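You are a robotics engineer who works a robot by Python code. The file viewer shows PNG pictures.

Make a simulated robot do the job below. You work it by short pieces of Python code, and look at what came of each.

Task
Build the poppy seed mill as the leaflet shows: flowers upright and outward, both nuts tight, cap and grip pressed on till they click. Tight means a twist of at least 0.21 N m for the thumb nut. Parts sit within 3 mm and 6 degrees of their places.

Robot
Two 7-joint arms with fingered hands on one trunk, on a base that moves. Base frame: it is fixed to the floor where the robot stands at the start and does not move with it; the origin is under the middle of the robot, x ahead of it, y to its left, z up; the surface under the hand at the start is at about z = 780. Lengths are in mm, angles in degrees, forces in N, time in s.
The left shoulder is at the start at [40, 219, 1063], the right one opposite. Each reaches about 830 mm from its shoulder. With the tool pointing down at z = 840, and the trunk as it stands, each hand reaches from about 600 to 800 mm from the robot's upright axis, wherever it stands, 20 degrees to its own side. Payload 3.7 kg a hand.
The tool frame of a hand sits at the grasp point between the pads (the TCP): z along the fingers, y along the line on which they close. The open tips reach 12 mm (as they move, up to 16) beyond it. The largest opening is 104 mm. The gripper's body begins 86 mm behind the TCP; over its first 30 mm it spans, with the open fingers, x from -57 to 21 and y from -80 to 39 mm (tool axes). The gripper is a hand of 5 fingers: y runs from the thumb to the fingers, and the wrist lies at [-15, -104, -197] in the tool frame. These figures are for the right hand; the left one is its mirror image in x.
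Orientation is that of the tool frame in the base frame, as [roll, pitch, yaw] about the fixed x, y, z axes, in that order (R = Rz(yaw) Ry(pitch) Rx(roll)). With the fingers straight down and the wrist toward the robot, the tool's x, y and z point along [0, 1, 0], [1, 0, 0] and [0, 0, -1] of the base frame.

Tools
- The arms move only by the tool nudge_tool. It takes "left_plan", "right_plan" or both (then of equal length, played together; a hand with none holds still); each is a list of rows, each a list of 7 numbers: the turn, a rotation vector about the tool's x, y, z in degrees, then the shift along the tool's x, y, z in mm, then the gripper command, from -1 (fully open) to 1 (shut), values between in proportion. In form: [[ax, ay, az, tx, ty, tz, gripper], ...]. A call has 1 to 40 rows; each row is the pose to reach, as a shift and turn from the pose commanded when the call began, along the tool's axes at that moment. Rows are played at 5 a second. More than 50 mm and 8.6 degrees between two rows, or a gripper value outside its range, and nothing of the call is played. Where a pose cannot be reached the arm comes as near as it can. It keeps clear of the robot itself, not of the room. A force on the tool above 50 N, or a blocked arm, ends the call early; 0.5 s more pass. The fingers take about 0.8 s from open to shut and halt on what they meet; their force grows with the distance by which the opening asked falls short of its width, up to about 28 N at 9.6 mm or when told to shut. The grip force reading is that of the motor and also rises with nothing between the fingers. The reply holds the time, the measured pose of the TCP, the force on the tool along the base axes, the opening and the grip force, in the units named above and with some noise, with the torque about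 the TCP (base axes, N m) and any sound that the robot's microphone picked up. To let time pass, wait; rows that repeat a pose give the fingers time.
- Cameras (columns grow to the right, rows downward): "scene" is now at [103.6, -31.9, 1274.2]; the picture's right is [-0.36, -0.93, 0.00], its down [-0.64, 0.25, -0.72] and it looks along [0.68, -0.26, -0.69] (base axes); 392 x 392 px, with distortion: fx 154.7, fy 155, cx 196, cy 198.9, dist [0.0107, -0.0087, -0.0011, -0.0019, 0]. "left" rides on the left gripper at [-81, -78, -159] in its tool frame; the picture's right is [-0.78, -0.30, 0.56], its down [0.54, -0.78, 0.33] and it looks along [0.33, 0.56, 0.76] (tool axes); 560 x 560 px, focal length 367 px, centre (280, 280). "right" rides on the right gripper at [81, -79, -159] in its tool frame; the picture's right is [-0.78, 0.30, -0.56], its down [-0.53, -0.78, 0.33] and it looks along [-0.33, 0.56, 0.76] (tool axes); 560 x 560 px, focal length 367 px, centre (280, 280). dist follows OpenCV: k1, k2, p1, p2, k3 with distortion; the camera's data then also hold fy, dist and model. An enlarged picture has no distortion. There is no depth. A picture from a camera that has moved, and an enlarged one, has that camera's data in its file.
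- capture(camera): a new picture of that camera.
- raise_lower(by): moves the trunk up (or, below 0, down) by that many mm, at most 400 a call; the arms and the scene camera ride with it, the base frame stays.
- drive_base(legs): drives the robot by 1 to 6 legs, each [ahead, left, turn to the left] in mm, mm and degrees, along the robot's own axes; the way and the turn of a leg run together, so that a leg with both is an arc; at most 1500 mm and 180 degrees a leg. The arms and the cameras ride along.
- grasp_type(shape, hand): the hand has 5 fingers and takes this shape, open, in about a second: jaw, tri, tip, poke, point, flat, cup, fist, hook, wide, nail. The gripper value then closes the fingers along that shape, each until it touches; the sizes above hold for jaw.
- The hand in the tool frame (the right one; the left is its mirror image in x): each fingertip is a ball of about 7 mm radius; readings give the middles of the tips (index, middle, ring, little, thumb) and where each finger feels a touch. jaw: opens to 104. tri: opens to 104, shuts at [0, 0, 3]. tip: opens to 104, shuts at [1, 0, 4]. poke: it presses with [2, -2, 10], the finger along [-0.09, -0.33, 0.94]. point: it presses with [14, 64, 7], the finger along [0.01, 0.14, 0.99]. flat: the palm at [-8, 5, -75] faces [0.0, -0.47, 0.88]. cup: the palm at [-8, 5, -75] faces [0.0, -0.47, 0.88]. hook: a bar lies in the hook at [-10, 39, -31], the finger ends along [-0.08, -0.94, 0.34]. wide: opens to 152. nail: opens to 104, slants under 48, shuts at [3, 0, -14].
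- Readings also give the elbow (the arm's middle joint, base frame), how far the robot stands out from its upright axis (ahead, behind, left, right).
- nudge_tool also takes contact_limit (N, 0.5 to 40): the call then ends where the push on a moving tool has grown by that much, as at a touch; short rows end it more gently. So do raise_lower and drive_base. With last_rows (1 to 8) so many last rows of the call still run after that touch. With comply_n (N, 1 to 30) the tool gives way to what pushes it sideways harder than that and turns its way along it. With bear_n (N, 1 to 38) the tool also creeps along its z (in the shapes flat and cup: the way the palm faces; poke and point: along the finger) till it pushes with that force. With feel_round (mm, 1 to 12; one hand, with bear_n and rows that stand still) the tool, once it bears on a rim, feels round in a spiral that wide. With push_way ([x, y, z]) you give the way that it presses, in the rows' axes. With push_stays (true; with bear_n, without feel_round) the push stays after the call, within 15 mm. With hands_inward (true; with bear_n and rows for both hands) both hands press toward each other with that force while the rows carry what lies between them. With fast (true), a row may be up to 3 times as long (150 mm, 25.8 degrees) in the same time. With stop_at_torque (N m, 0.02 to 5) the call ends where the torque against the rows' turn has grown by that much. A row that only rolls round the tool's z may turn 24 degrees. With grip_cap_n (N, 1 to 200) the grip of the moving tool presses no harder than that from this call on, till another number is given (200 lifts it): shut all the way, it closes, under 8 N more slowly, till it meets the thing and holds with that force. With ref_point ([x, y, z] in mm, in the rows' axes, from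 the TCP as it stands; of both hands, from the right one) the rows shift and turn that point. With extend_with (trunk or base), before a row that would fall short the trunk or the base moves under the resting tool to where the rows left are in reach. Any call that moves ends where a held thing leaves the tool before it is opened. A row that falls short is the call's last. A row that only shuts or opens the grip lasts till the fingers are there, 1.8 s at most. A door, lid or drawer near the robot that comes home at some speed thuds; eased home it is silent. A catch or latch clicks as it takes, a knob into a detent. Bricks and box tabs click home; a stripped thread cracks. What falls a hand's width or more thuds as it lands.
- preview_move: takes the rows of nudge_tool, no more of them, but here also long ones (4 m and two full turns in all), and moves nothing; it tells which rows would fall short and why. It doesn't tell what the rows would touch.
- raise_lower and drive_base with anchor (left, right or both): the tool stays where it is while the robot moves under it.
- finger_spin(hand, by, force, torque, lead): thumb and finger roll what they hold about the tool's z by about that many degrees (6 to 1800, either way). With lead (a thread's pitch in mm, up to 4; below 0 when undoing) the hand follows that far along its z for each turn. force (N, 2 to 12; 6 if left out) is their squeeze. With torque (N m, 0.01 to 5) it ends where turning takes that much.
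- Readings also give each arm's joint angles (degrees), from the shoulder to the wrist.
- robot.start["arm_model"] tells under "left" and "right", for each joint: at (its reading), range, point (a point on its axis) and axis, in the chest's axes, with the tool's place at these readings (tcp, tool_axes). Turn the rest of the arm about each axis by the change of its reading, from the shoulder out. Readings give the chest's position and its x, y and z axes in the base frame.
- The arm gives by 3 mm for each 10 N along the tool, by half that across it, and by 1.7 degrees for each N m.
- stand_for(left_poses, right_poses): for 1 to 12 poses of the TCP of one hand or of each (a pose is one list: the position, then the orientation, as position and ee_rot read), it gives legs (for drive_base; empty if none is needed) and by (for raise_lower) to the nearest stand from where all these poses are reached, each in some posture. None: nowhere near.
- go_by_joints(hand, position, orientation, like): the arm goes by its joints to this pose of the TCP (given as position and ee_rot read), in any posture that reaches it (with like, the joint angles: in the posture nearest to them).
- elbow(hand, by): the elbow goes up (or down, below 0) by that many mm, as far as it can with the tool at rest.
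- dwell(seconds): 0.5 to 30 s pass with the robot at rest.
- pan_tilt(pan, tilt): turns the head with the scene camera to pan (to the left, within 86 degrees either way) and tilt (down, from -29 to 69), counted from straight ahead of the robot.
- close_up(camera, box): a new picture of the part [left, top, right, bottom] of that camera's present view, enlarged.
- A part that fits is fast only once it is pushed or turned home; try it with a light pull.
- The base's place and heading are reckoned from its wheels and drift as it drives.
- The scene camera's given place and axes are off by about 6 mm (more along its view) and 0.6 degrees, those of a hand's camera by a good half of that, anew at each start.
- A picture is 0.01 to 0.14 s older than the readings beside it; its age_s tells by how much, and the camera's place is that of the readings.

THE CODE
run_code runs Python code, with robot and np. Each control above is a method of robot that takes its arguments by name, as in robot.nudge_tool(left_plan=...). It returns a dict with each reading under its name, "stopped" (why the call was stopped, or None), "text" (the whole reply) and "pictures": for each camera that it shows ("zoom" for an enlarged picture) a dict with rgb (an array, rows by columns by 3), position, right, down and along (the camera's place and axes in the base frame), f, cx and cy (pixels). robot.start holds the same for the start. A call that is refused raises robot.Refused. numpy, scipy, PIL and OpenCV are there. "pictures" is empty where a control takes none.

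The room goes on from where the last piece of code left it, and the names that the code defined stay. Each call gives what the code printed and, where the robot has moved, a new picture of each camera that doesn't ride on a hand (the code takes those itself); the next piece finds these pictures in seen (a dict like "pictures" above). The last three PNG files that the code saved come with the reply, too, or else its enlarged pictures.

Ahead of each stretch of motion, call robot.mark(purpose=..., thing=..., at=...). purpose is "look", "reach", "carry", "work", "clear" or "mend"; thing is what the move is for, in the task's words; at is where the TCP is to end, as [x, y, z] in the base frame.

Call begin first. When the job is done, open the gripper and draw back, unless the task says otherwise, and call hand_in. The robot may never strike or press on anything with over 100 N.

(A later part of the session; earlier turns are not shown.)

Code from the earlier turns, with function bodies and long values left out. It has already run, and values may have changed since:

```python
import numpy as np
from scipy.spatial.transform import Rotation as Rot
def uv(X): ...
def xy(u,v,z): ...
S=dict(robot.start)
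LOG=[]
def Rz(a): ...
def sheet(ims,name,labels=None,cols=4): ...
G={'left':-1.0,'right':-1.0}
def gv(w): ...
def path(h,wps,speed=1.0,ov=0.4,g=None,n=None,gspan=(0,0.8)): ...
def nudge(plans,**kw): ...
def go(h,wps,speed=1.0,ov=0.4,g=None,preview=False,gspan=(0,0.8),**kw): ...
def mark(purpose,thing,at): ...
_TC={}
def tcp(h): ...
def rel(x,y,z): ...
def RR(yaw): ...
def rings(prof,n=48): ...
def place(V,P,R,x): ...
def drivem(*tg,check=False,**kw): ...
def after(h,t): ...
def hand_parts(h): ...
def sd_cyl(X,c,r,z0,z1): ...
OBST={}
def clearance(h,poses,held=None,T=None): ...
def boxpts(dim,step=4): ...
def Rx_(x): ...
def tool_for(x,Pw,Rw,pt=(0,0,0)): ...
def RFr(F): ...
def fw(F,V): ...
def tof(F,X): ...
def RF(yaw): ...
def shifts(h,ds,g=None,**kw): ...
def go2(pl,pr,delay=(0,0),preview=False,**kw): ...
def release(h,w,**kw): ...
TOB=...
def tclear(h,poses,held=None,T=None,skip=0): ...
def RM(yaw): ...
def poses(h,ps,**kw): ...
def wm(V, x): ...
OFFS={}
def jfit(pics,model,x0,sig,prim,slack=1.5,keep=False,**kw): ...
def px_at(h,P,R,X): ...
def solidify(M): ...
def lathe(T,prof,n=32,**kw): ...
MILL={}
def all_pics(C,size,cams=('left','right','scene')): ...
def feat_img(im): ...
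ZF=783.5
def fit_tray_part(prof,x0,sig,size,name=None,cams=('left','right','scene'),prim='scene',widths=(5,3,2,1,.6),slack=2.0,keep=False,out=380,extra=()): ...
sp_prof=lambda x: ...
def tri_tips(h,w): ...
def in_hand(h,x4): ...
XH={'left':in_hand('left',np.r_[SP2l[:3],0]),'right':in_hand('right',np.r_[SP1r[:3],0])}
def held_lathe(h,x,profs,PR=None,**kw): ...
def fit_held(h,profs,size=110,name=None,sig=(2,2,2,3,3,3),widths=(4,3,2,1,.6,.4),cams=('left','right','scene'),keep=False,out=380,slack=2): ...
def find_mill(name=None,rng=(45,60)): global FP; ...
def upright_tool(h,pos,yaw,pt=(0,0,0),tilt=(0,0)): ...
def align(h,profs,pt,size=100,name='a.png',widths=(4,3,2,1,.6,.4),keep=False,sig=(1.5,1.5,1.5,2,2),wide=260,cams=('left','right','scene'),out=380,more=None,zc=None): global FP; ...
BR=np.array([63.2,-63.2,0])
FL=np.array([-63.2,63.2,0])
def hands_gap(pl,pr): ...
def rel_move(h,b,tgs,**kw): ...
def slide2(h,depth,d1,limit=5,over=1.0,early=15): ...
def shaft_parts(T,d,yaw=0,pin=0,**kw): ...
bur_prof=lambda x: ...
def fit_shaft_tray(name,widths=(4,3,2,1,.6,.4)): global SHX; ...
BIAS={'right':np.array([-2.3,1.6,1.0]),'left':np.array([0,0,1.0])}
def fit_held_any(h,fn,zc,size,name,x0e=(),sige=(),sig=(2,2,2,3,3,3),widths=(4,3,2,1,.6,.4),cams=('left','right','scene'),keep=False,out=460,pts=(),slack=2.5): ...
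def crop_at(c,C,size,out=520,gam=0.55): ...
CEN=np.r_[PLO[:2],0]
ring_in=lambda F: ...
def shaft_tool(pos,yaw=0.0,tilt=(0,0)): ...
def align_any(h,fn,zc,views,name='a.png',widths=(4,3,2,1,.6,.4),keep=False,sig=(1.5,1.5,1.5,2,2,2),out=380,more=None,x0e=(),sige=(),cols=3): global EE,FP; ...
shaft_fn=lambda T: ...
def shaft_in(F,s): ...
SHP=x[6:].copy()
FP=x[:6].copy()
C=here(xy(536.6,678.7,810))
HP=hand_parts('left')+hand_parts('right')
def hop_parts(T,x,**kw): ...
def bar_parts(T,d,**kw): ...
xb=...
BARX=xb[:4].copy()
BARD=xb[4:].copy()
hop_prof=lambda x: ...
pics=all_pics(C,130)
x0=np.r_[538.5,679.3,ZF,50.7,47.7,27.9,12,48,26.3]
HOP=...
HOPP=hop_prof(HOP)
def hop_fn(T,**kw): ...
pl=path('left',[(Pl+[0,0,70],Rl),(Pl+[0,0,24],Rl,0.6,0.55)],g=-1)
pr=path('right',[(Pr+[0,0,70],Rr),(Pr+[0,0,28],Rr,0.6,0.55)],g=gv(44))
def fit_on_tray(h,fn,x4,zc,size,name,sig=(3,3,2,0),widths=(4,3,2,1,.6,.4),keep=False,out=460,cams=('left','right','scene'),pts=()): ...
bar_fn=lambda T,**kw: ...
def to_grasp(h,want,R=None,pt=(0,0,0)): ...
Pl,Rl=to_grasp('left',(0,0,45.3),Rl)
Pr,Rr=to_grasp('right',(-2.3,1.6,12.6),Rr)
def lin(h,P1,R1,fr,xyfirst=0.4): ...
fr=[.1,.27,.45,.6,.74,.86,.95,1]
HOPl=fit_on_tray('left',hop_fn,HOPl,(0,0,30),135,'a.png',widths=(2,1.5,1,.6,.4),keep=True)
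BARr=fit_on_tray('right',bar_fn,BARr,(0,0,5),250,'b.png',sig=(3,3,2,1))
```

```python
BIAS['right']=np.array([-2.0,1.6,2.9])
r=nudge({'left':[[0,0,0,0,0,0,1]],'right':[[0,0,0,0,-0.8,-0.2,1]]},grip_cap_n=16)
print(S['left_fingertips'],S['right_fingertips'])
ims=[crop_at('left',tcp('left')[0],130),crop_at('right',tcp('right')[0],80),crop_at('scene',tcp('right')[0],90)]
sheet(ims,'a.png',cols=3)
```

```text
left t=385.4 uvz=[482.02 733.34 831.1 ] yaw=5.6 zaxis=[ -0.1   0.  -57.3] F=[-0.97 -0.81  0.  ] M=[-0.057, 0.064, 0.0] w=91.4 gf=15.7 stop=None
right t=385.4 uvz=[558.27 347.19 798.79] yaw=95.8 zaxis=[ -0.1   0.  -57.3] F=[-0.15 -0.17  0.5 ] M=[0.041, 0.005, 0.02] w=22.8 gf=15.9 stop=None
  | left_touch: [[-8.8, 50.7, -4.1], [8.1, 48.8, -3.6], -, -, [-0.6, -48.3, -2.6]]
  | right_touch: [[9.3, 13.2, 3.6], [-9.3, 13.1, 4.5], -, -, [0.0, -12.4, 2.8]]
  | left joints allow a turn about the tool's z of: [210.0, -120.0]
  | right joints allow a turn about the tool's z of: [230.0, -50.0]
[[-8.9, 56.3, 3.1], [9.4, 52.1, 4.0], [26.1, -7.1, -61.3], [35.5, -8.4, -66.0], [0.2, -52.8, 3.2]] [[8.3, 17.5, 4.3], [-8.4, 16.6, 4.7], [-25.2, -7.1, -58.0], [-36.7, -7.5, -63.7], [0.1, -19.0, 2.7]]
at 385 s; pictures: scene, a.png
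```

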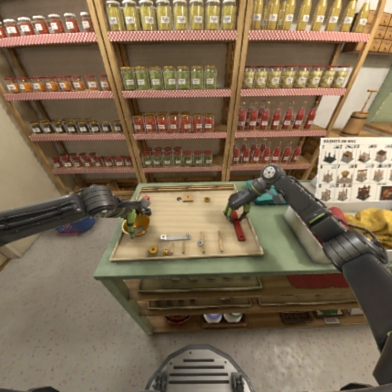

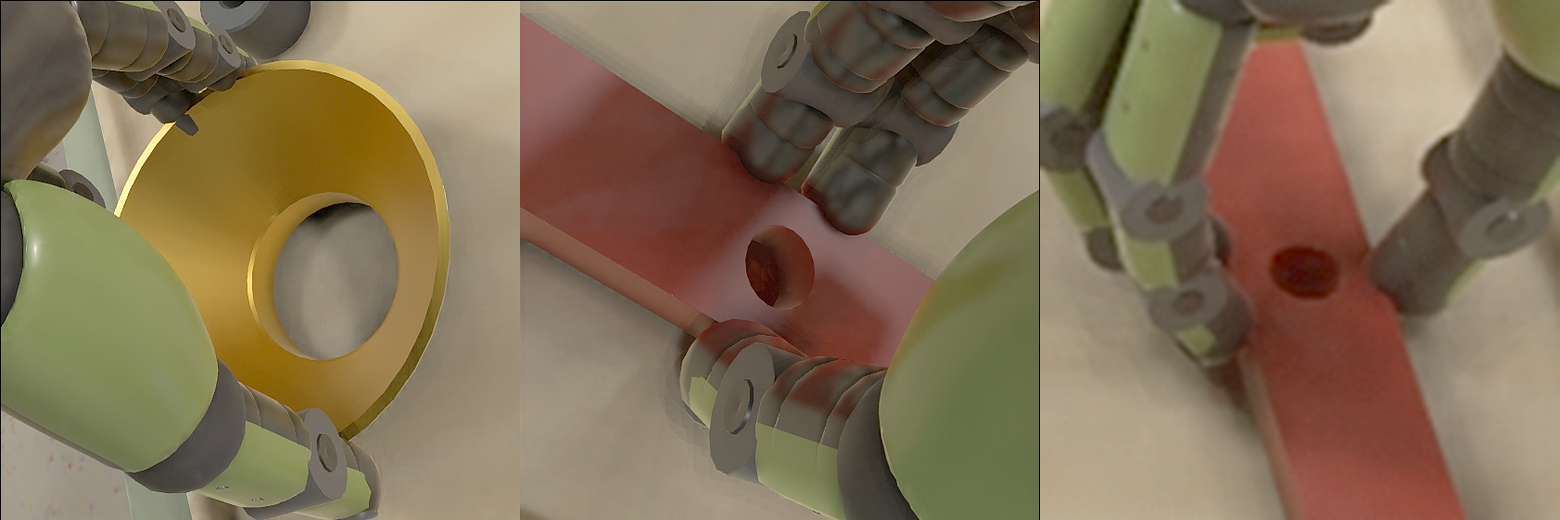

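```python
Pl,Rl=tcp('left'); Pr,Rr=tcp('right'); TOB.pop('hopper'); TOB.pop('bar')
Pcl=rel(490,230,1080); Pcr=rel(460,-250,1050)
pl=path('left',[(Pl+[0,0,15],Rl,0.35),(Pl+[0,0,100],Rl,0.7,0.5),(Pcl,RR(-5),0.75,0.6)]); pr=path('right',[(Pr+[0,0,15],Rr,0.35),(Pr+[0,0,100],Rr,0.7,0.5),(Pcr,RR(60),0.75,0.6)])
mark('carry','hopper',Pcl)
r=go2(pl,pr)
_=fit_held_any('left',lambda T,e:hop_fn(T),(0,0,35),135,'a.png',sig=(2,2,2,3,3,0),widths=(2,1.5,1,.6,.4))
_=fit_held_any('right',lambda T,e:bar_fn(T),(0,0,5),250,'b.png',sig=(2,2,2,4,3,3))
```

```text
left t=388.6 uvz=[ 472.57  727.85 1079.36] yaw=-1.3 zaxis=[  0.1   0.  -57.3] F=[-0.06 -0.67 -1.1 ] M=[-0.001, 0.032, 0.0] w=91.7 gf=16.3 stop=None
right t=388.6 uvz=[ 468.86  248.99 1048.94] yaw=63.7 zaxis=[ -0.1  -0.1 -57.3] F=[-0.08 -0.89 -1.  ] M=[-0.018, 0.047, 0.01] w=20.8 gf=16.4 stop=None
  | left_touch: [[-8.5, 50.8, -3.9], [8.3, 50.1, -2.9], -, -, [0.3, -48.3, -2.1]]
  | right_touch: [[7.9, 13.3, 3.7], [-8.8, 11.0, 3.9], -, -, [0.3, -13.8, 2.8]]
  | left joints allow a turn about the tool's z of: [110.0, -120.0]
  | right joints allow a turn about the tool's z of: [190.0, -70.0]
fit n=381 med=0.48 x [ 0.26  1.7  -0.33  3.76 -1.4   0.  ] off [array([-2.41, -0.36,  0.98])] 
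   sd [0.03 0.07 0.11 0.05 0.07 0.  ]
left in hand [ 2.16  3.42 44.57] axis in tool (deg) [-3.66 -1.37] in room [-1.56 -3.64] yaw -1.4
fit n=221 med=0.44 x [-0.28  0.99  0.48 -1.14 -0.73 -0.77] off [array([ 2.14, -4.01, -2.64])] 
   sd [0.05 0.1  0.2  0.49 0.08 0.04]
right in hand [-2.81  0.9  14.91] axis in tool (deg) [0.76 1.22] in room [-0.04  1.57] yaw -27.4
at 389 s; pictures: scene, a.png, b.png
```

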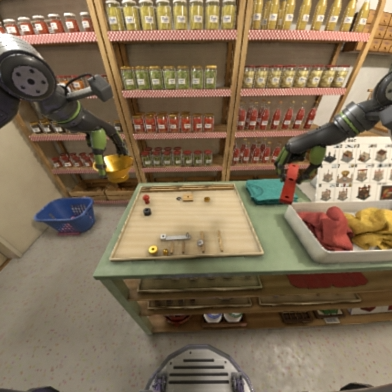

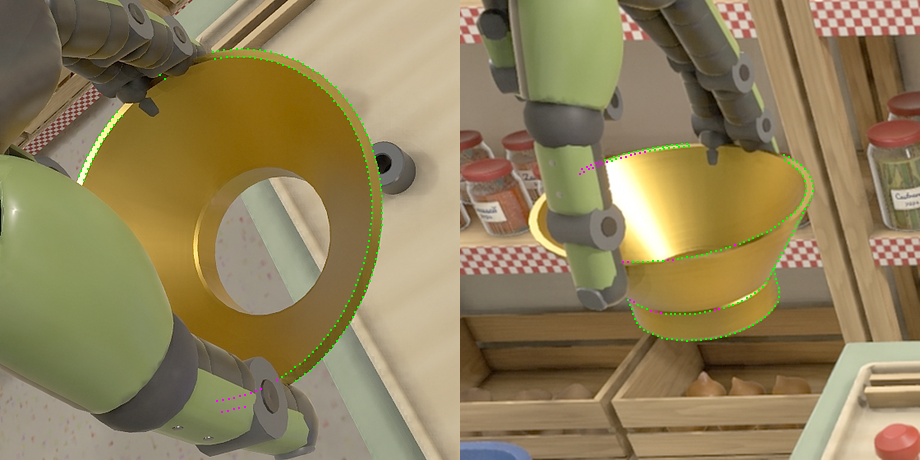

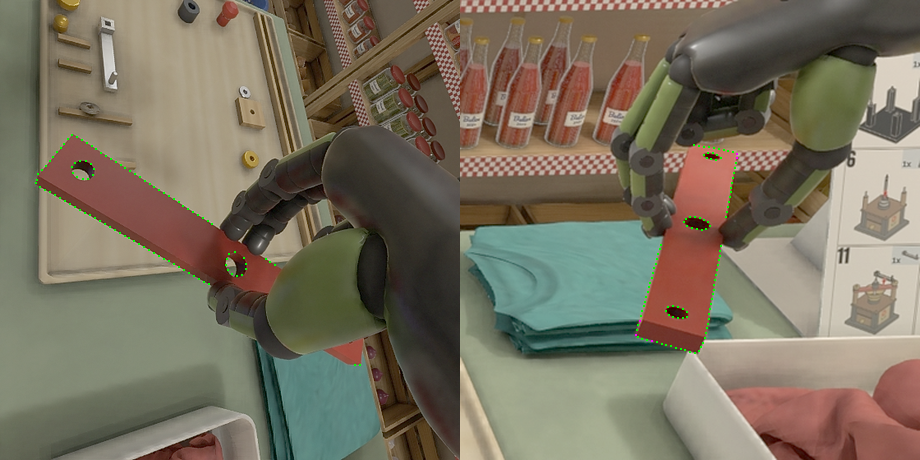

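```python
tg=(40,-640,0)
mark('carry','hopper',after('left',tg))
r=drivem(tg)
find_mill()
_=fit_held_any('left',lambda T,e:hop_fn(T),(0,0,35),135,'a.png',sig=(2,2,2,3,3,0),widths=(3,2,1.5,1,.6,.4))
_=fit_held_any('right',lambda T,e:bar_fn(T),(0,0,5),250,'b.png',sig=(2,2,2,4,3,3))
Ph,Rh=upright_tool('left',CEN+[0,0,131],0)
wpl=[(Ph+[0,0,106],Rh,0.8),(Ph,Rh,0.6,0.12)]
pl=path('left',wpl); go('left',wpl,preview=True)
HV=rings([(23.6,0),(27.9,0),(27.9,12),(38,30),(50.6,47.8)],24)
clearance('left',pl+[upright_tool('left',CEN+[0,0,110],0)],held=place(HV,np.zeros(3),np.eye(3),XH['left']))
Prs=fw(FP,[-140,-215,245]); Rrs=RF(48); print(px_at('right',Prs,Rrs,fw(FP,[[0,0,110],[0,0,160]])))
pr=path('right',[(Prs,Rrs,0.6)]); print('gap',hands_gap(pl,pr))
def bar_tool(pos,yaw=-45.0,pitch=0,roll=0):
    return tool_for(XH['right'],fw(FP,pos),RFr(FP)@Rz(yaw)@Rot.from_rotvec(np.radians([roll,pitch,0])).as_matrix())
go('right',[bar_tool([0,0,232])],preview=True)
```

```text
legs [[31.7, -1103.5, 2.0]] umax 40
-> [  32.03 -601.05   -0.12] t 394.5 stopped None
  | left_touch: [[-8.8, 51.5, -3.5], [7.7, 50.1, -2.8], -, -, [-0.7, -48.3, -1.4]]
  | right_touch: [[8.1, 12.3, 4.6], [-8.0, 12.0, 4.2], -, -, [1.1, -14.8, 3.0]]
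coarse [  0.75  -3.   -12.    -1.  ]
coarse [0.86 0.5  0.5  0.5 ]
fit n=863 med=0.35 x [ 750.09 -589.15  794.17    5.35    0.01    0.22] off [array([1.23, 1.82, 0.15])] 
   sd [0.26 0.04 0.18 0.03 0.02 0.03]
base on map [  34.49 -593.61    0.2 ]
fit n=388 med=0.50 x [ 0.07  0.21  0.26  1.04 -0.23  0.  ] off [array([1.1 , 1.1 , 0.33])] 
   sd [0.03 0.07 0.11 0.05 0.07 0.  ]
left in hand [ 2.87  3.77 44.78] axis in tool (deg) [-4.7 -1.6] in room [-1.64 -4.6 ] yaw 0.4
fit n=224 med=0.18 x [ 0.13  0.04  0.43  0.47  0.25 -0.01] off [array([ 1.08, -3.18, -1.84])] 
   sd [0.05 0.1  0.18 0.47 0.08 0.04]
right in hand [-2.66  0.98 15.35] axis in tool (deg) [0.51 0.75] in room [-0.55  0.96] yaw -25.6
21 every row is in reach
left fingertips at the last pose, as now bent (base frame): [[537.0, -844.0, 968.0], [536.0, -826.0, 965.0], [490.0, -790.0, 1036.0], [492.0, -778.0, 1039.0], [433.0, -806.0, 970.0]]
clearance {('part', 'shaft'): (13.0, 13), ('hand', 'shaft'): (4.8, 22), ('part', 'rodBR'): (34.4, 21), ('part', 'burr'): (0.5, 22), ('part', 'rodFL'): (35.1, 20), ('part', 'ring'): (-0.0, 22), ('part', 'spacers'): (27.4, 22), ('hand', 'spacers'): (36.1, 22), ('part', 'plate'): (16.6, 22), ('hand', 'burr'): (28.7, 22), ('hand', 'rodFL'): (39.4, 22), ('hand', 'ring'): (36.3, 22), ('part', 'strip'): (37.8, 22), ('part', 'rear'): (38.6, 22), ('part', 'leftp'): (38.9, 22), ('part', 'rightp'): (37.9, 22)}
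[[254. 159. 413.]
 [278. 130. 375.]]
gap 84.1
10 every row is in reach
right fingertips at the last pose, as now bent (base frame): [[497.0, -804.0, 1038.0], [505.0, -819.0, 1037.0], [495.0, -844.0, 1107.0], [500.0, -855.0, 1111.0], [469.0, -828.0, 1038.0]]
at 394 s; pictures: scene, a.png, b.png
```

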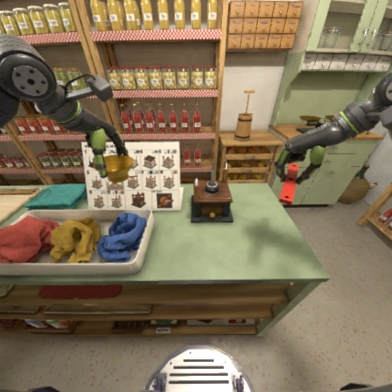

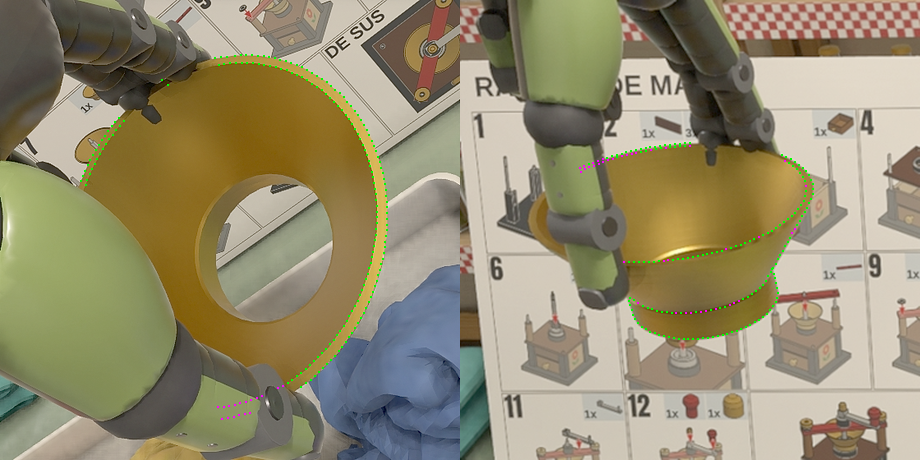

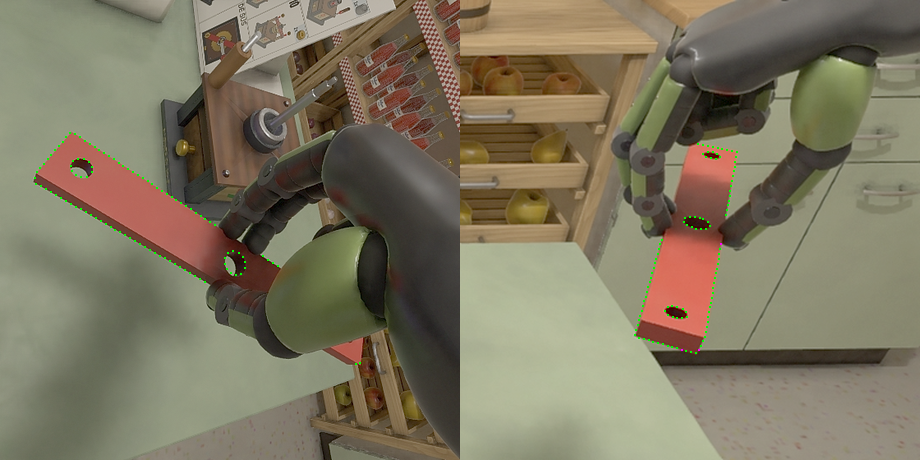

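```python
mark('carry','hopper',Ph)
r=go2(pl,pr)
b=align_any('left',lambda T:hop_fn(T,w=1.2),(0,0,30),[((0,0,145),140,None),((0,0,140),270,None)],sig=(1.5,1.5,1.5,2,2,0),widths=(3,2,1.5,1,.6,.4),out=420)
```

```text
left t=399.7 uvz=[ 747.98 -590.11  971.13] yaw=5.1 zaxis=[ -1.2  -4.8 -57.1] F=[ 0.36  0.46 -1.1 ] M=[0.0, 0.0, 0.04] w=90.8 gf=16.1 stop=None
right t=399.7 uvz=[ 630.51 -815.19 1039.55] yaw=53.6 zaxis=[ -0.4   0.1 -57.3] F=[-0.35  0.08 -1.1 ] M=[-0.022, 0.002, 0.0] w=20.3 gf=16.4 stop=None
  | left_touch: [[-7.5, 50.9, -3.9], [8.7, 50.1, -2.9], -, -, [0.0, -46.9, -2.6]]
  | right_touch: [[8.0, 11.4, 3.8], [-8.1, 11.5, 3.9], -, -, [0.6, -13.9, 2.9]]
  | left joints allow a turn about the tool's z of: [60.0, -30.0]
  | right joints allow a turn about the tool's z of: [170.0, -60.0]
fit n=2744 med=0.50 x [ 750.39 -588.98  793.7     5.3    -0.01    0.17    1.44    1.31    1.28    2.11   -1.51    0.  ] off [array([0.44, 2.83, 0.99]), array([-0.4 , -0.12,  0.75])] 
   sd [0.03 0.02 0.05 0.02 0.01 0.01 0.02 0.04 0.05 0.03 0.04 0.  ]
left origin [  1.89   0.73 131.08] lean deg [-1.61 -2.17] yaw -0.13 extra []
at 400 s; pictures: scene, a.png
```

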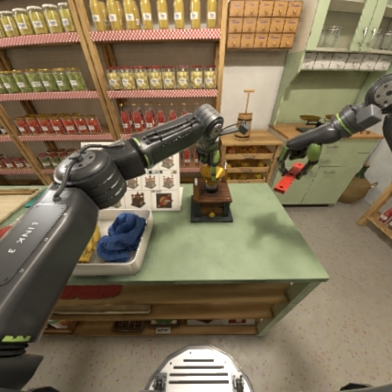

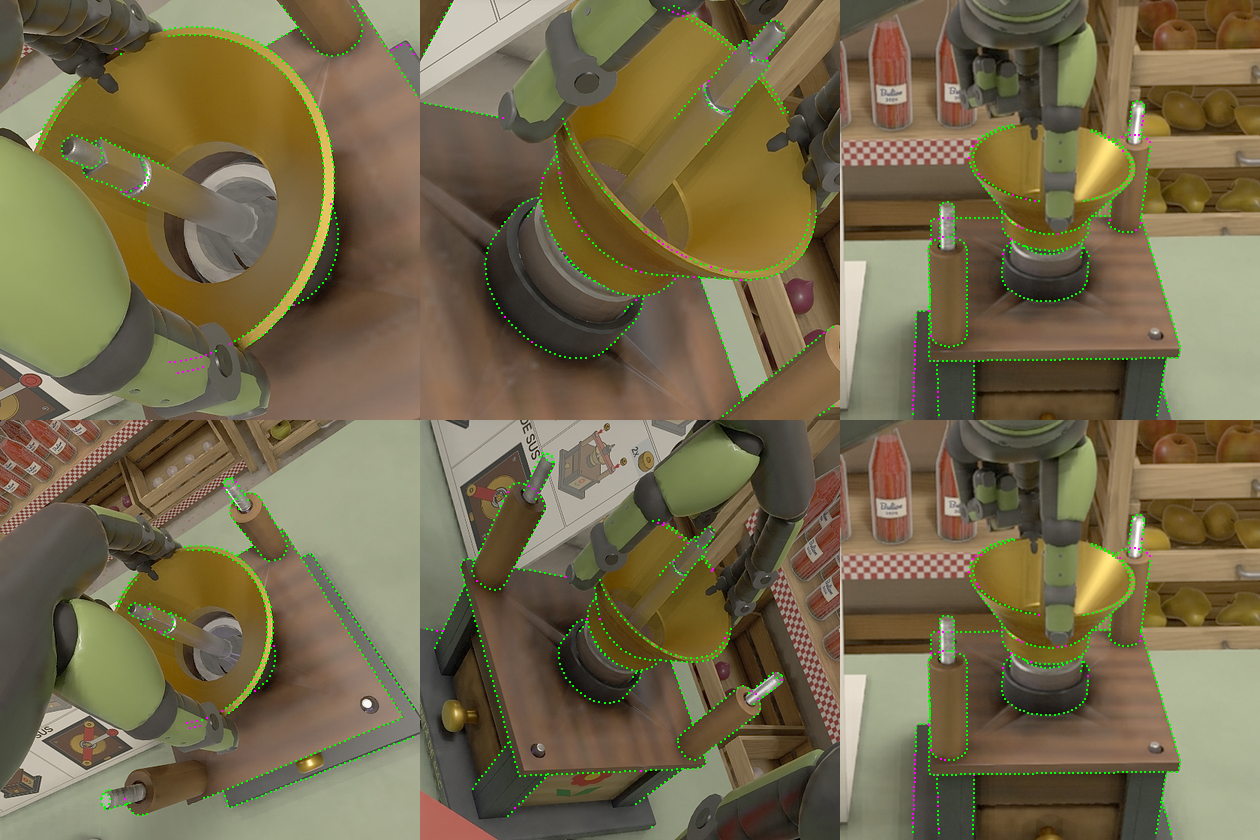

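```python
zs=[129,127,125.3,124,122.7,121.3,119,116,113,111,109.3]
ps=[upright_tool('left',CEN+([0.8,0.5,z] if i==0 else [0,0,z]),0,tilt=(0.8,-0.6) if i==0 else (-0.3,0.2)) for i,z in enumerate(zs)]
mark('carry','hopper',ps[-1][0])
r=poses('left',ps,contact_limit=3)
b=align_any('left',lambda T:hop_fn(T,w=1.2),(0,0,30),[((0,0,135),140,None),((0,0,140),270,None)],sig=(1.5,1.5,1.5,2,2,0),widths=(3,2,1.5,1,.6,.4),out=420,keep=True)
```

```text
left t=402.3 uvz=[ 746.81 -590.96  951.04] yaw=5.0 zaxis=[ -2.8  -7.4 -56.8] F=[ 0.9  -0.94  0.1 ] M=[-0.038, -0.068, 0.0] w=90.8 gf=16.1 stop=None
  | left_touch: [[-7.7, 50.3, -3.5], [8.1, 49.7, -2.7], -, -, [-0.2, -47.3, -2.2]]
  | right_touch: [[9.0, 11.2, 4.5], [-8.8, 12.2, 4.0], -, -, [-0.2, -14.1, 2.9]]
  | left joints allow a turn about the tool's z of: [70.0, -30.0]
fit n=2575 med=0.44 x [ 750.4  -590.37  794.09    5.25    0.      0.13   -0.02   -0.25   -0.89    0.52    0.17    0.  ] off [array([0.52, 4.16, 0.5 ]), array([-0.36,  1.19,  0.39])] 
   sd [0.03 0.02 0.05 0.02 0.01 0.02 0.02 0.04 0.06 0.03 0.04 0.  ]
left origin [ -0.91  -0.25 111.34] lean deg [ 0.4  -0.22] yaw -0.14 extra []
at 402 s; pictures: scene, a.png
```

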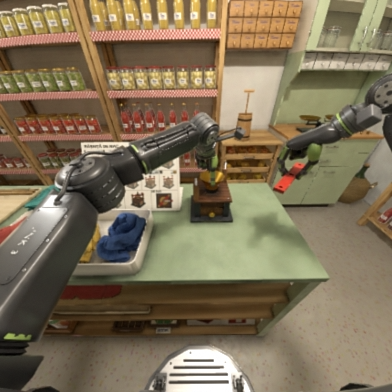

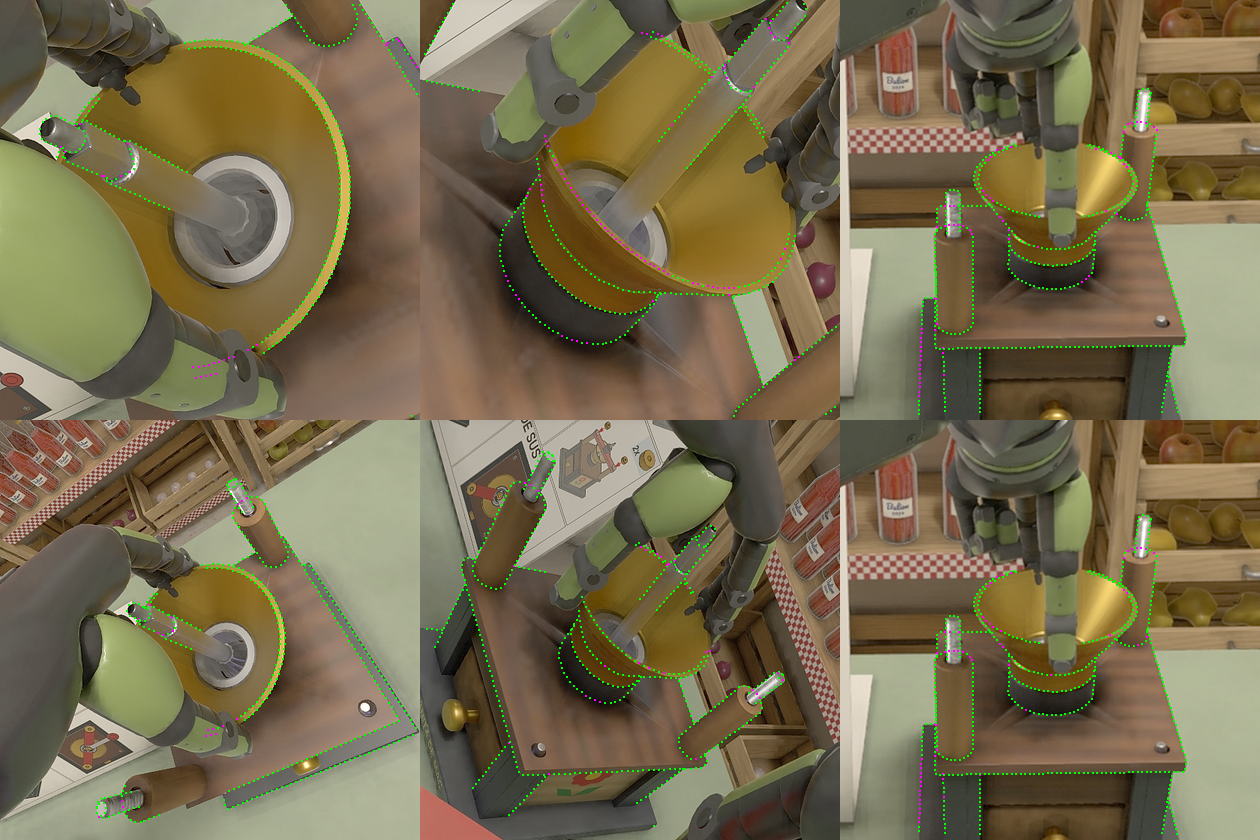

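```python
P,R=tcp('left'); mark('carry','hopper',P-[0,0,1.2])
r=shifts('left',[[0.4,-0.3,-0.7],[0.6,-0.4,-1.4]],contact_limit=3)
release('left',104,thing='hopper')
HOPO=np.r_[CEN[:2],110.2]
MILL['hopper']=lambda F:hop_fn(lambda V:fw(F,np.array(V,float)+HOPO),w=0.5)
OBST['hopper']=lambda X: np.maximum(sd_cyl(X,CEN[:2],50.6,110,158),-sd_cyl(X,CEN[:2],35,140,170))
P,R=tcp('left'); Pls=fw(FP,[-165,195,245]); Rls=RF(-30); print(px_at('left',Pls,Rls,fw(FP,[[0,0,200],FL+[0,0,187],BR+[0,0,187]])))
_=fit_held_any('right',lambda T,e:bar_fn(T),(0,0,5),250,'b.png',sig=(2,2,2,4,3,3))
Ph,Rh=bar_tool(np.r_[SHP[:2],232])
pl=path('left',[(P+[0,0,22],R,0.35),(P+[0,0,100],R,0.8,0.4),(Pls,Rls,0.9,0.35)],g=gv(50),gspan=(0.55,1)); pr=path('right',[(Ph+[0,0,8],Rh,0.7),(Ph,Rh,0.5,0.4)])
dl=9; print('gap',hands_gap(pl,[tcp('right')+(0,)]*dl+pr),len(pl),len(pr)); go2(pl,pr,delay=(0,dl),preview=True)
BV=boxpts(tuple(BARD[:3]),5)+[0,0,BARD[2]/2]
clearance('left',pl); clearance('right',pr,held=place(BV,np.zeros(3),np.eye(3),XH['right']))
```

```text
left t=403.4 uvz=[ 746.88 -591.43  950.77] yaw=5.0 zaxis=[ -2.7  -7.4 -56.8] F=[0.67 0.48 1.1 ] M=[-0.008, -0.035, -0.01] w=90.2 gf=15.8 stop=stopped in row 2 (left hand): the force on the tool changed by as much as was asked; the commanded pose now lies on the row's line, as far along as the tool got
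  | left_touch: [[-9.4, 50.6, -5.1], [7.1, 48.6, -2.4], -, -, [0.4, -46.6, -1.9]]
  | right_touch: [[8.7, 11.7, 4.3], [-9.7, 11.5, 3.9], -, -, [0.2, -13.9, 2.7]]
  | left joints allow a turn about the tool's z of: [70.0, -30.0]
  | stopped in row 2 (left hand): the force on the tool changed by as much as was asked; the commanded pose now lies on the row's line, as far along as the tool got
left t=408.5 uvz=[ 746.55 -590.37  951.34] yaw=5.1 zaxis=[ -2.5  -7.3 -56.8] F=[2.68 0.29 0.8 ] M=[0.012, -0.06, 0.03] w=97.2 gf=0.0 stop=None
  | left_mean force: [2.1, -0.92, 0.93]
  | left_touch: [[-7.8, 50.7, -4.9], -, -, -, -]
  | right_mean force: [0.03, 0.0, -1.14]
  | right_touch: [[9.1, 12.3, 4.1], [-7.6, 12.0, 3.9], -, -, [0.7, -13.7, 2.9]]
  | left joints allow a turn about the tool's z of: [70.0, -30.0]
[[300.  77. 332.]
 [321. 158. 302.]
 [297.  32. 382.]]
fit n=216 med=0.07 x [-0.01 -0.48 -0.62  1.68  0.86  0.53] off [array([ 1.13, -3.9 , -1.73])] 
   sd [0.05 0.1  0.19 0.47 0.08 0.04]
right in hand [-2.6   0.65 14.72] axis in tool (deg) [-0.32 -0.95] in room [ 0.05 -1.1 ] yaw -36.9
gap 89.7 15 15
24 every row is in reach
clearance {('hand', 'rodFL'): (40.0, 1), ('hand', 'spacers'): (36.5, 1), ('hand', 'burr'): (35.6, 1), ('hand', 'shaft'): (8.9, 1), ('hand', 'hopper'): (-3.2, 1)}
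clearance {('hand', 'shaft'): (14.1, 15), ('part', 'shaft'): (8.0, 15)}
at 412 s; pictures: scene, b.png
```

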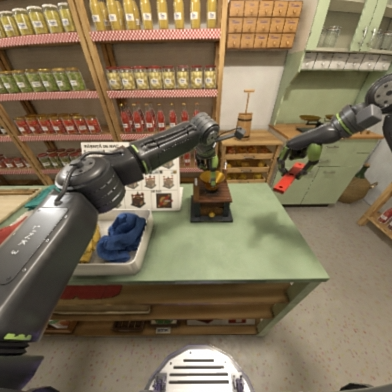

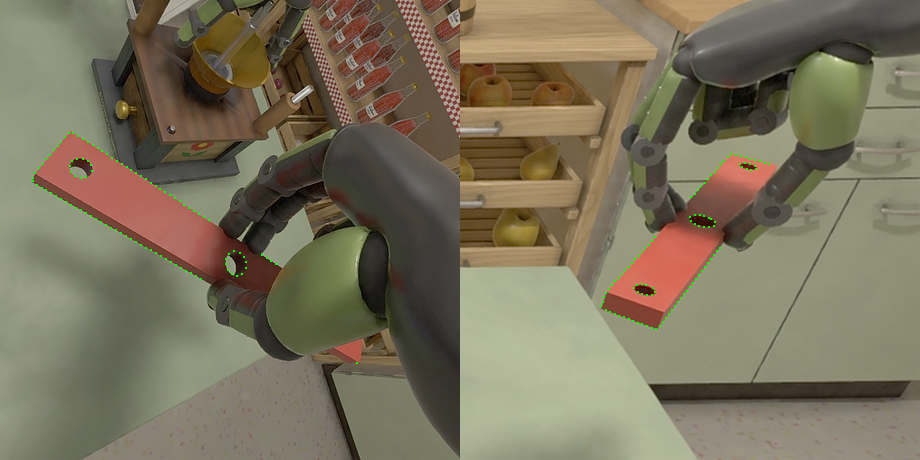

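```python
P,R=tcp('left'); d=RFr(FP)@[2.2,-0.4,0]
pl=[(P+d,R,-1),(P+d*1.05+[0,0,2],R,-1)]
_TCb=_TC['left']; _TC['left']=(len(LOG),(pl[-1][0],R))
pl+=path('left',[(P+d+[0,0,22],R,0.35),(P+d+[0,0,100],R,0.8,0.4),(Pls,Rls,0.9,0.35)],g=gv(50),gspan=(0.55,1)); _TC['left']=_TCb
mark('carry','red bar',Ph)
r=go2(pl,pr,delay=(0,dl+2))
hop_at=lambda F,e:hop_fn(lambda V:fw(F,np.array(V,float)@Rot.from_rotvec(np.radians([e[3],e[4],0])).as_matrix().T+e[:3]))
MILL.pop('hopper')
b=align_any('right',lambda T:bar_fn(T,w=1.5),(0,0,5),[((0,0,190),260,None),(FL+[0,0,210],90,None),((0,0,222),70,('left','right'))],more=hop_at,x0e=np.r_[HOPO,0,0],sige=(1,1,2,2,2),out=420)
print('holes',tof(FP,place(np.array([[-89.4,0,0],[0,0,0],[89.4,0,0]]),*tcp('right'),XH['right'])))
```

```text
left t=418.4 uvz=[ 569.37 -411.91 1038.84] yaw=-24.5 zaxis=[ -0.8  -0.1 -57.3] F=[-0.08 -0.35  0.4 ] M=[0.022, -0.002, 0.0] w=50.3 gf=0.1 stop=None
right t=418.4 uvz=[ 747.1  -590.43 1042.2 ] yaw=50.8 zaxis=[ -0.1  -0.9 -57.3] F=[ 0.04 -0.95 -1.5 ] M=[0.007, -0.019, 0.03] w=20.9 gf=15.7 stop=None
  | right_touch: [[8.6, 11.6, 4.3], [-7.8, 12.4, 2.9], -, -, [-0.2, -14.0, 3.2]]
  | left joints allow a turn about the tool's z of: [110.0, -150.0]
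  | right joints allow a turn about the tool's z of: [100.0, -20.0]
fit n=3302 med=0.49 x [ 751.09 -589.    794.2     5.37    0.07    0.2    -0.09    0.01    0.26   -0.38   -0.06   -0.13    0.13   -1.3   109.97   -0.55   -1.83] off [array([-0.88, -1.26, -0.75]), array([-0.95, -0.02,  0.12])] 
   sd [0.02 0.02 0.04 0.01 0.01 0.01 0.01 0.02 0.03 0.08 0.01 0.01 0.05 0.05 0.04 0.05 0.04]
right origin [ -2.31  -2.52 233.02] lean deg [-0.19  0.38] yaw -45.16 extra [  0.13  -1.3  109.97  -0.55  -1.83]
holes [[-65.35  60.86 232.39]
 [ -2.31  -2.52 233.02]
 [ 60.73 -65.91 233.65]]
at 418 s; pictures: scene, a.png
```

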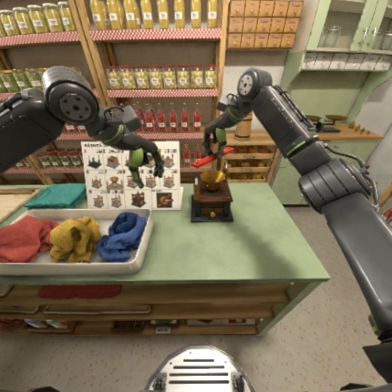

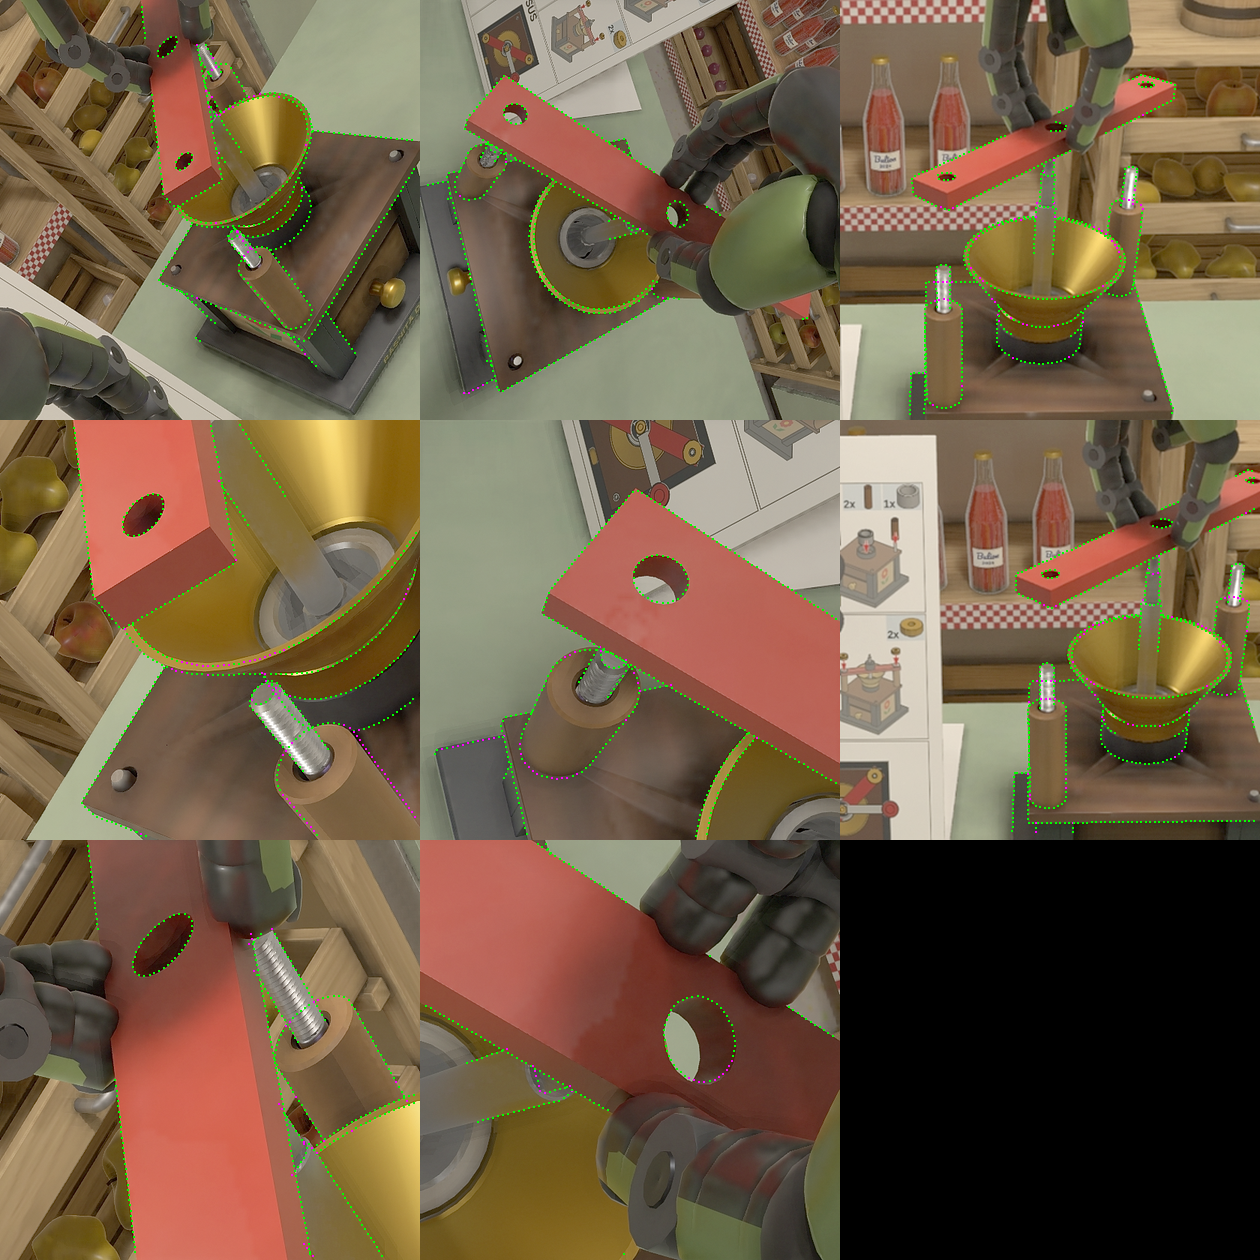

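```python
HOPE=EE.copy(); MILL['hopper']=lambda F:[dict(m,w=0.5) for m in hop_at(F,HOPE)]
SC=np.r_[SHP[:2],0]
zs=[231,228.5,225,221,217,214,211.5,208,204,200,197,195.5]
ps=[bar_tool(SC+([-1.2,-1.1,z] if i==0 else [0,0,z])) for i,z in enumerate(zs)]
mark('carry','red bar',bar_tool(SC+[0,0,159.2])[0])
r=poses('right',ps,contact_limit=2)
def align_bar(z,**kw):
    b=align_any('right',lambda T:bar_fn(T,w=1.5),(0,0,5),[((0,0,z-25),260,None),(FL+[0,0,z-5],80,('left','right')),(BR+[0,0,z-5],90,('left','scene')),((0,0,z+12),70,('left','right'))],out=420,keep=True,**kw)
    print('holes',tof(FP,place(np.array([[-89.4,0,0],[0,0,0],[89.4,0,0]]),*tcp('right'),XH['right']))); return b
b=align_bar(196,widths=(3,2,1,.6,.4))
```

```text
right t=420.6 uvz=[ 750.22 -587.76 1022.72] yaw=50.8 zaxis=[ -0.8  -0.6 -57.3] F=[-0.05  0.41 -1.7 ] M=[0.002, 0.022, 0.01] w=20.6 gf=16.1 stop=stopped in row 8 (right hand): the force on the tool changed by as much as was asked; the commanded pose now lies on the row's line, as far along as the tool got
  | right_touch: [[7.8, 12.1, 4.1], [-8.0, 10.9, 3.1], -, -, [-0.4, -14.0, 2.9]]
  | right joints allow a turn about the tool's z of: [100.0, -20.0]
  | stopped in row 8 (right hand): the force on the tool changed by as much as was asked; the commanded pose now lies on the row's line, as far along as the tool got
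fit n=3395 med=0.42 x [ 750.28 -587.99  795.78    5.25    0.05    0.19   -0.02   -0.02   -0.1     0.42    0.05    0.11] off [array([-0.03, -2.53, -2.47]), array([ 0.24, -1.16, -1.8 ])] 
   sd [0.02 0.02 0.04 0.01 0.01 0.01 0.01 0.01 0.03 0.07 0.01 0.01]
right origin [  1.72  -1.2  212.04] lean deg [ 0.15 -0.39] yaw -45.0 extra []
holes [[-61.5   62.01 212.64]
 [  1.72  -1.2  212.04]
 [ 64.94 -64.41 211.45]]
at 421 s; pictures: scene, a.png
```

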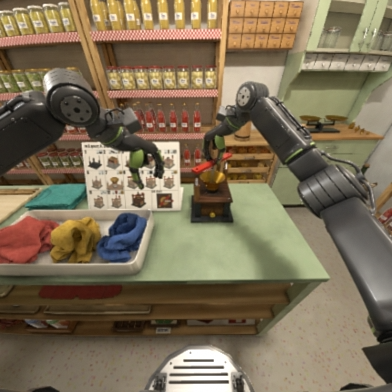

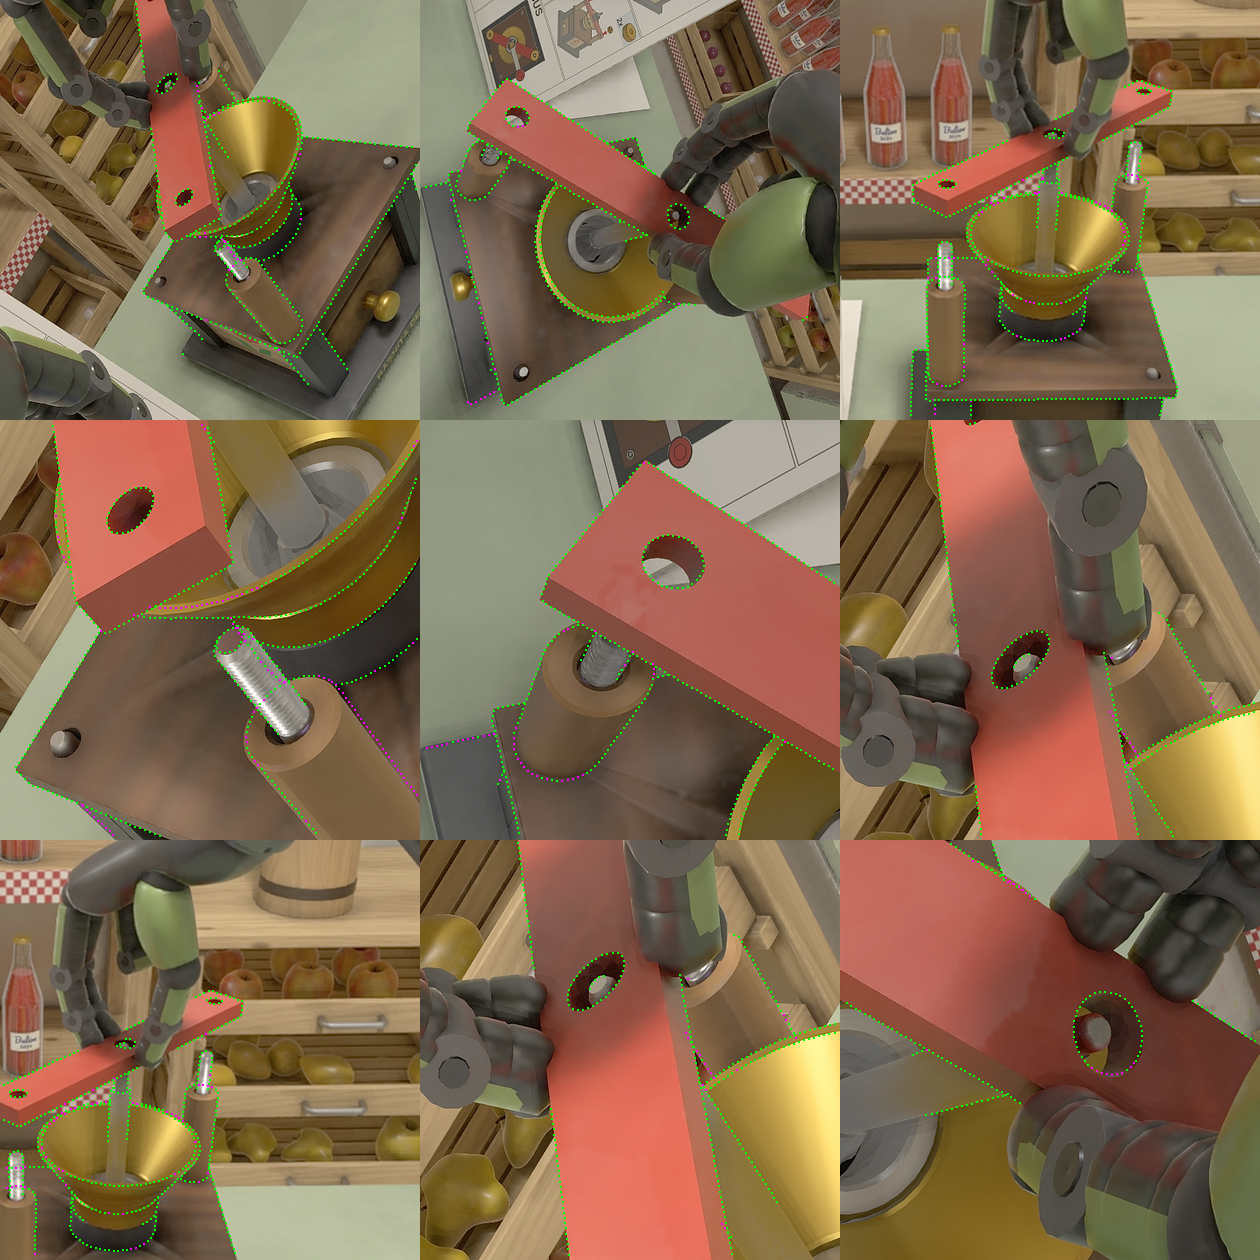

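```python
ps=[bar_tool(SC+[0.7,-0.4,212.6]),bar_tool(SC+[0.1,0,212.3])]+[bar_tool(SC+[0.1,0,z]) for z in (211,208.5,204.5,200.5,197,195)]
r=poses('right',ps,contact_limit=2.5)
b=align_bar(195,widths=(3,2,1,.6,.4))
```

```text
right t=422.6 uvz=[ 750.06 -586.84 1003.5 ] yaw=50.9 zaxis=[ -0.3  -1.1 -57.3] F=[-0.94  0.49 -2.1 ] M=[-0.013, 0.006, 0.01] w=20.0 gf=16.0 stop=None
  | right_touch: [[8.0, 11.8, 3.7], [-8.3, 11.6, 2.6], -, -, [0.0, -14.4, 2.5]]
  | right joints allow a turn about the tool's z of: [100.0, -20.0]
fit n=3261 med=0.42 x [ 751.64 -588.51  794.23    5.24    0.04    0.24   -0.27   -0.18    0.14   -0.4    -0.79    0.84] off [array([-1.36, -1.99, -0.88]), array([-1.06, -0.62, -0.27])] 
   sd [0.03 0.02 0.04 0.01 0.01 0.01 0.01 0.01 0.03 0.07 0.01 0.01]
right origin [  0.52  -0.21 194.27] lean deg [-0.62  1.06] yaw -44.01 extra []
holes [[-63.76  61.89 192.43]
 [  0.52  -0.21 194.27]
 [ 64.8  -62.32 196.12]]
at 423 s; pictures: scene, a.png
```

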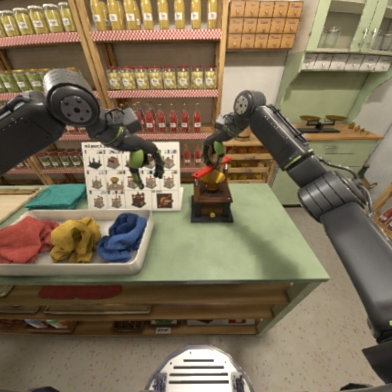

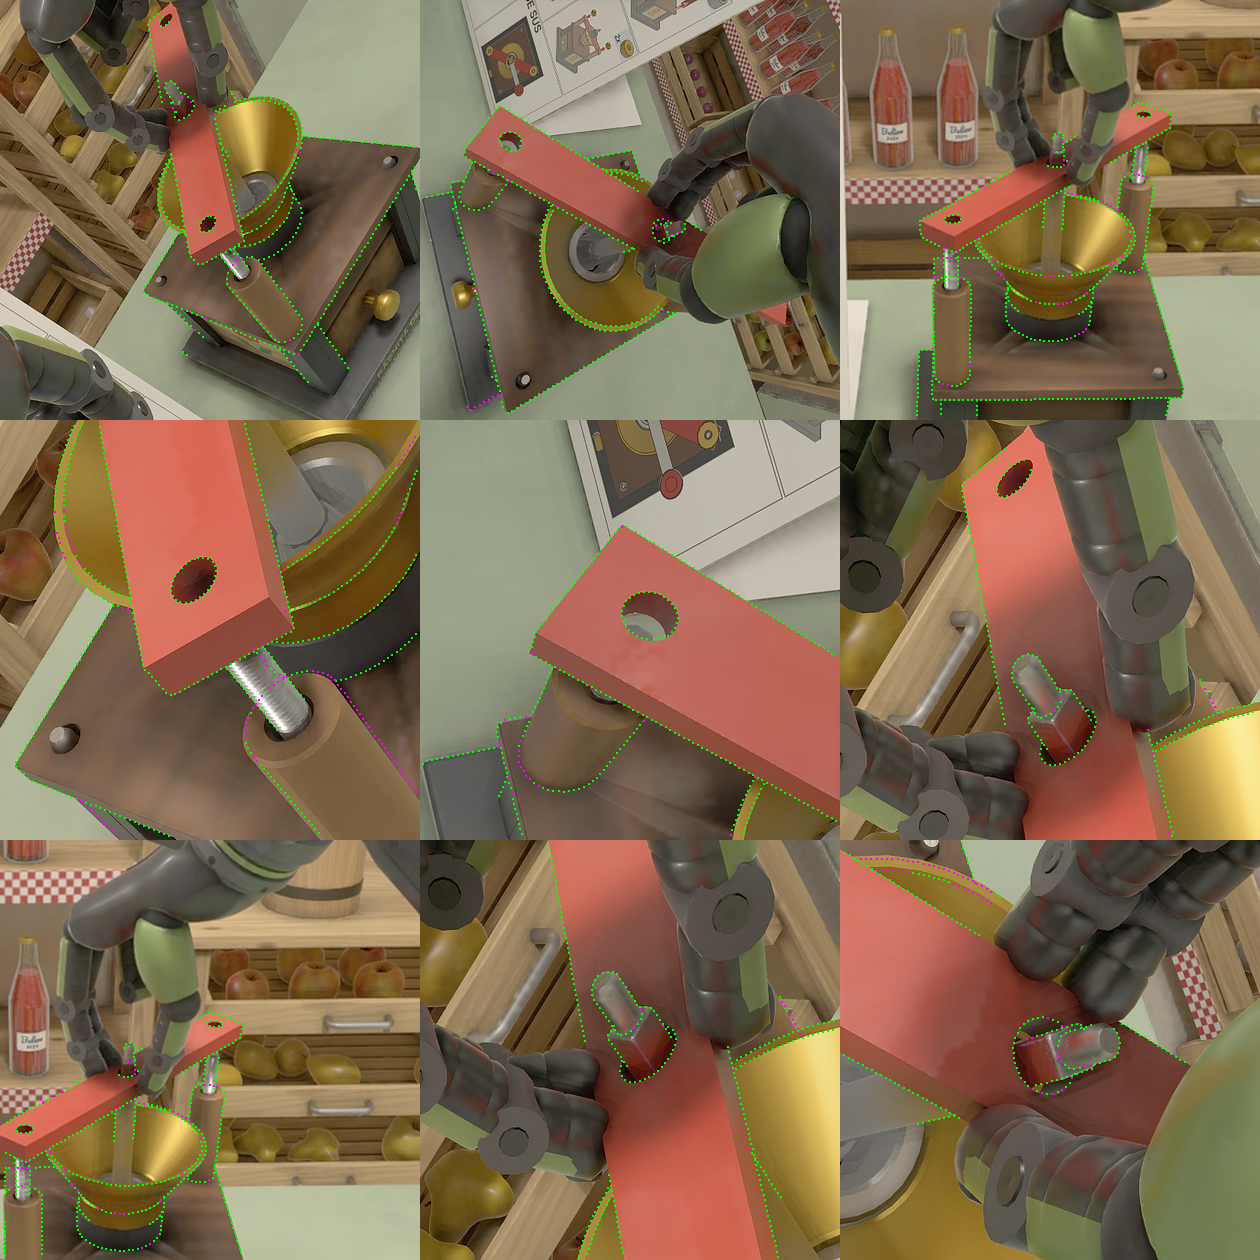

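```python
ps=[bar_tool(SC+[0.1,0,z]) for z in (194.2,193.4,192.3,191,189.5,188,186.7,185.4,184,182)]
r=poses('right',ps,contact_limit=2.5)
b=align_bar(184,widths=(3,2,1,.6,.4))
```

```text
right t=425.0 uvz=[ 748.44 -586.22  991.67] yaw=50.0 zaxis=[ -1.3  -0.  -57.3] F=[-0.05  0.41 -0.7 ] M=[-0.032, -0.001, 0.02] w=20.1 gf=15.8 stop=None
  | right_touch: [[7.7, 11.9, 4.2], [-9.0, 11.5, 4.4], -, -, [-0.3, -13.6, 2.9]]
  | right joints allow a turn about the tool's z of: [100.0, -30.0]
fit n=3170 med=0.42 x [ 750.05 -587.57  794.88    5.21    0.08    0.24   -0.09    0.11    0.01   -0.31   -0.06   -0.4 ] off [array([ 0.24, -2.99, -1.63]), array([ 0.05, -1.57, -0.57])] 
   sd [0.02 0.02 0.04 0.01 0.01 0.01 0.01 0.01 0.03 0.08 0.01 0.01]
right origin [  0.36  -0.23 181.7 ] lean deg [0.43 0.17] yaw -45.36 extra []
holes [[-62.45  63.38 181.99]
 [  0.36  -0.23 181.7 ]
 [ 63.18 -63.84 181.42]]
at 425 s; pictures: scene, a.png
```

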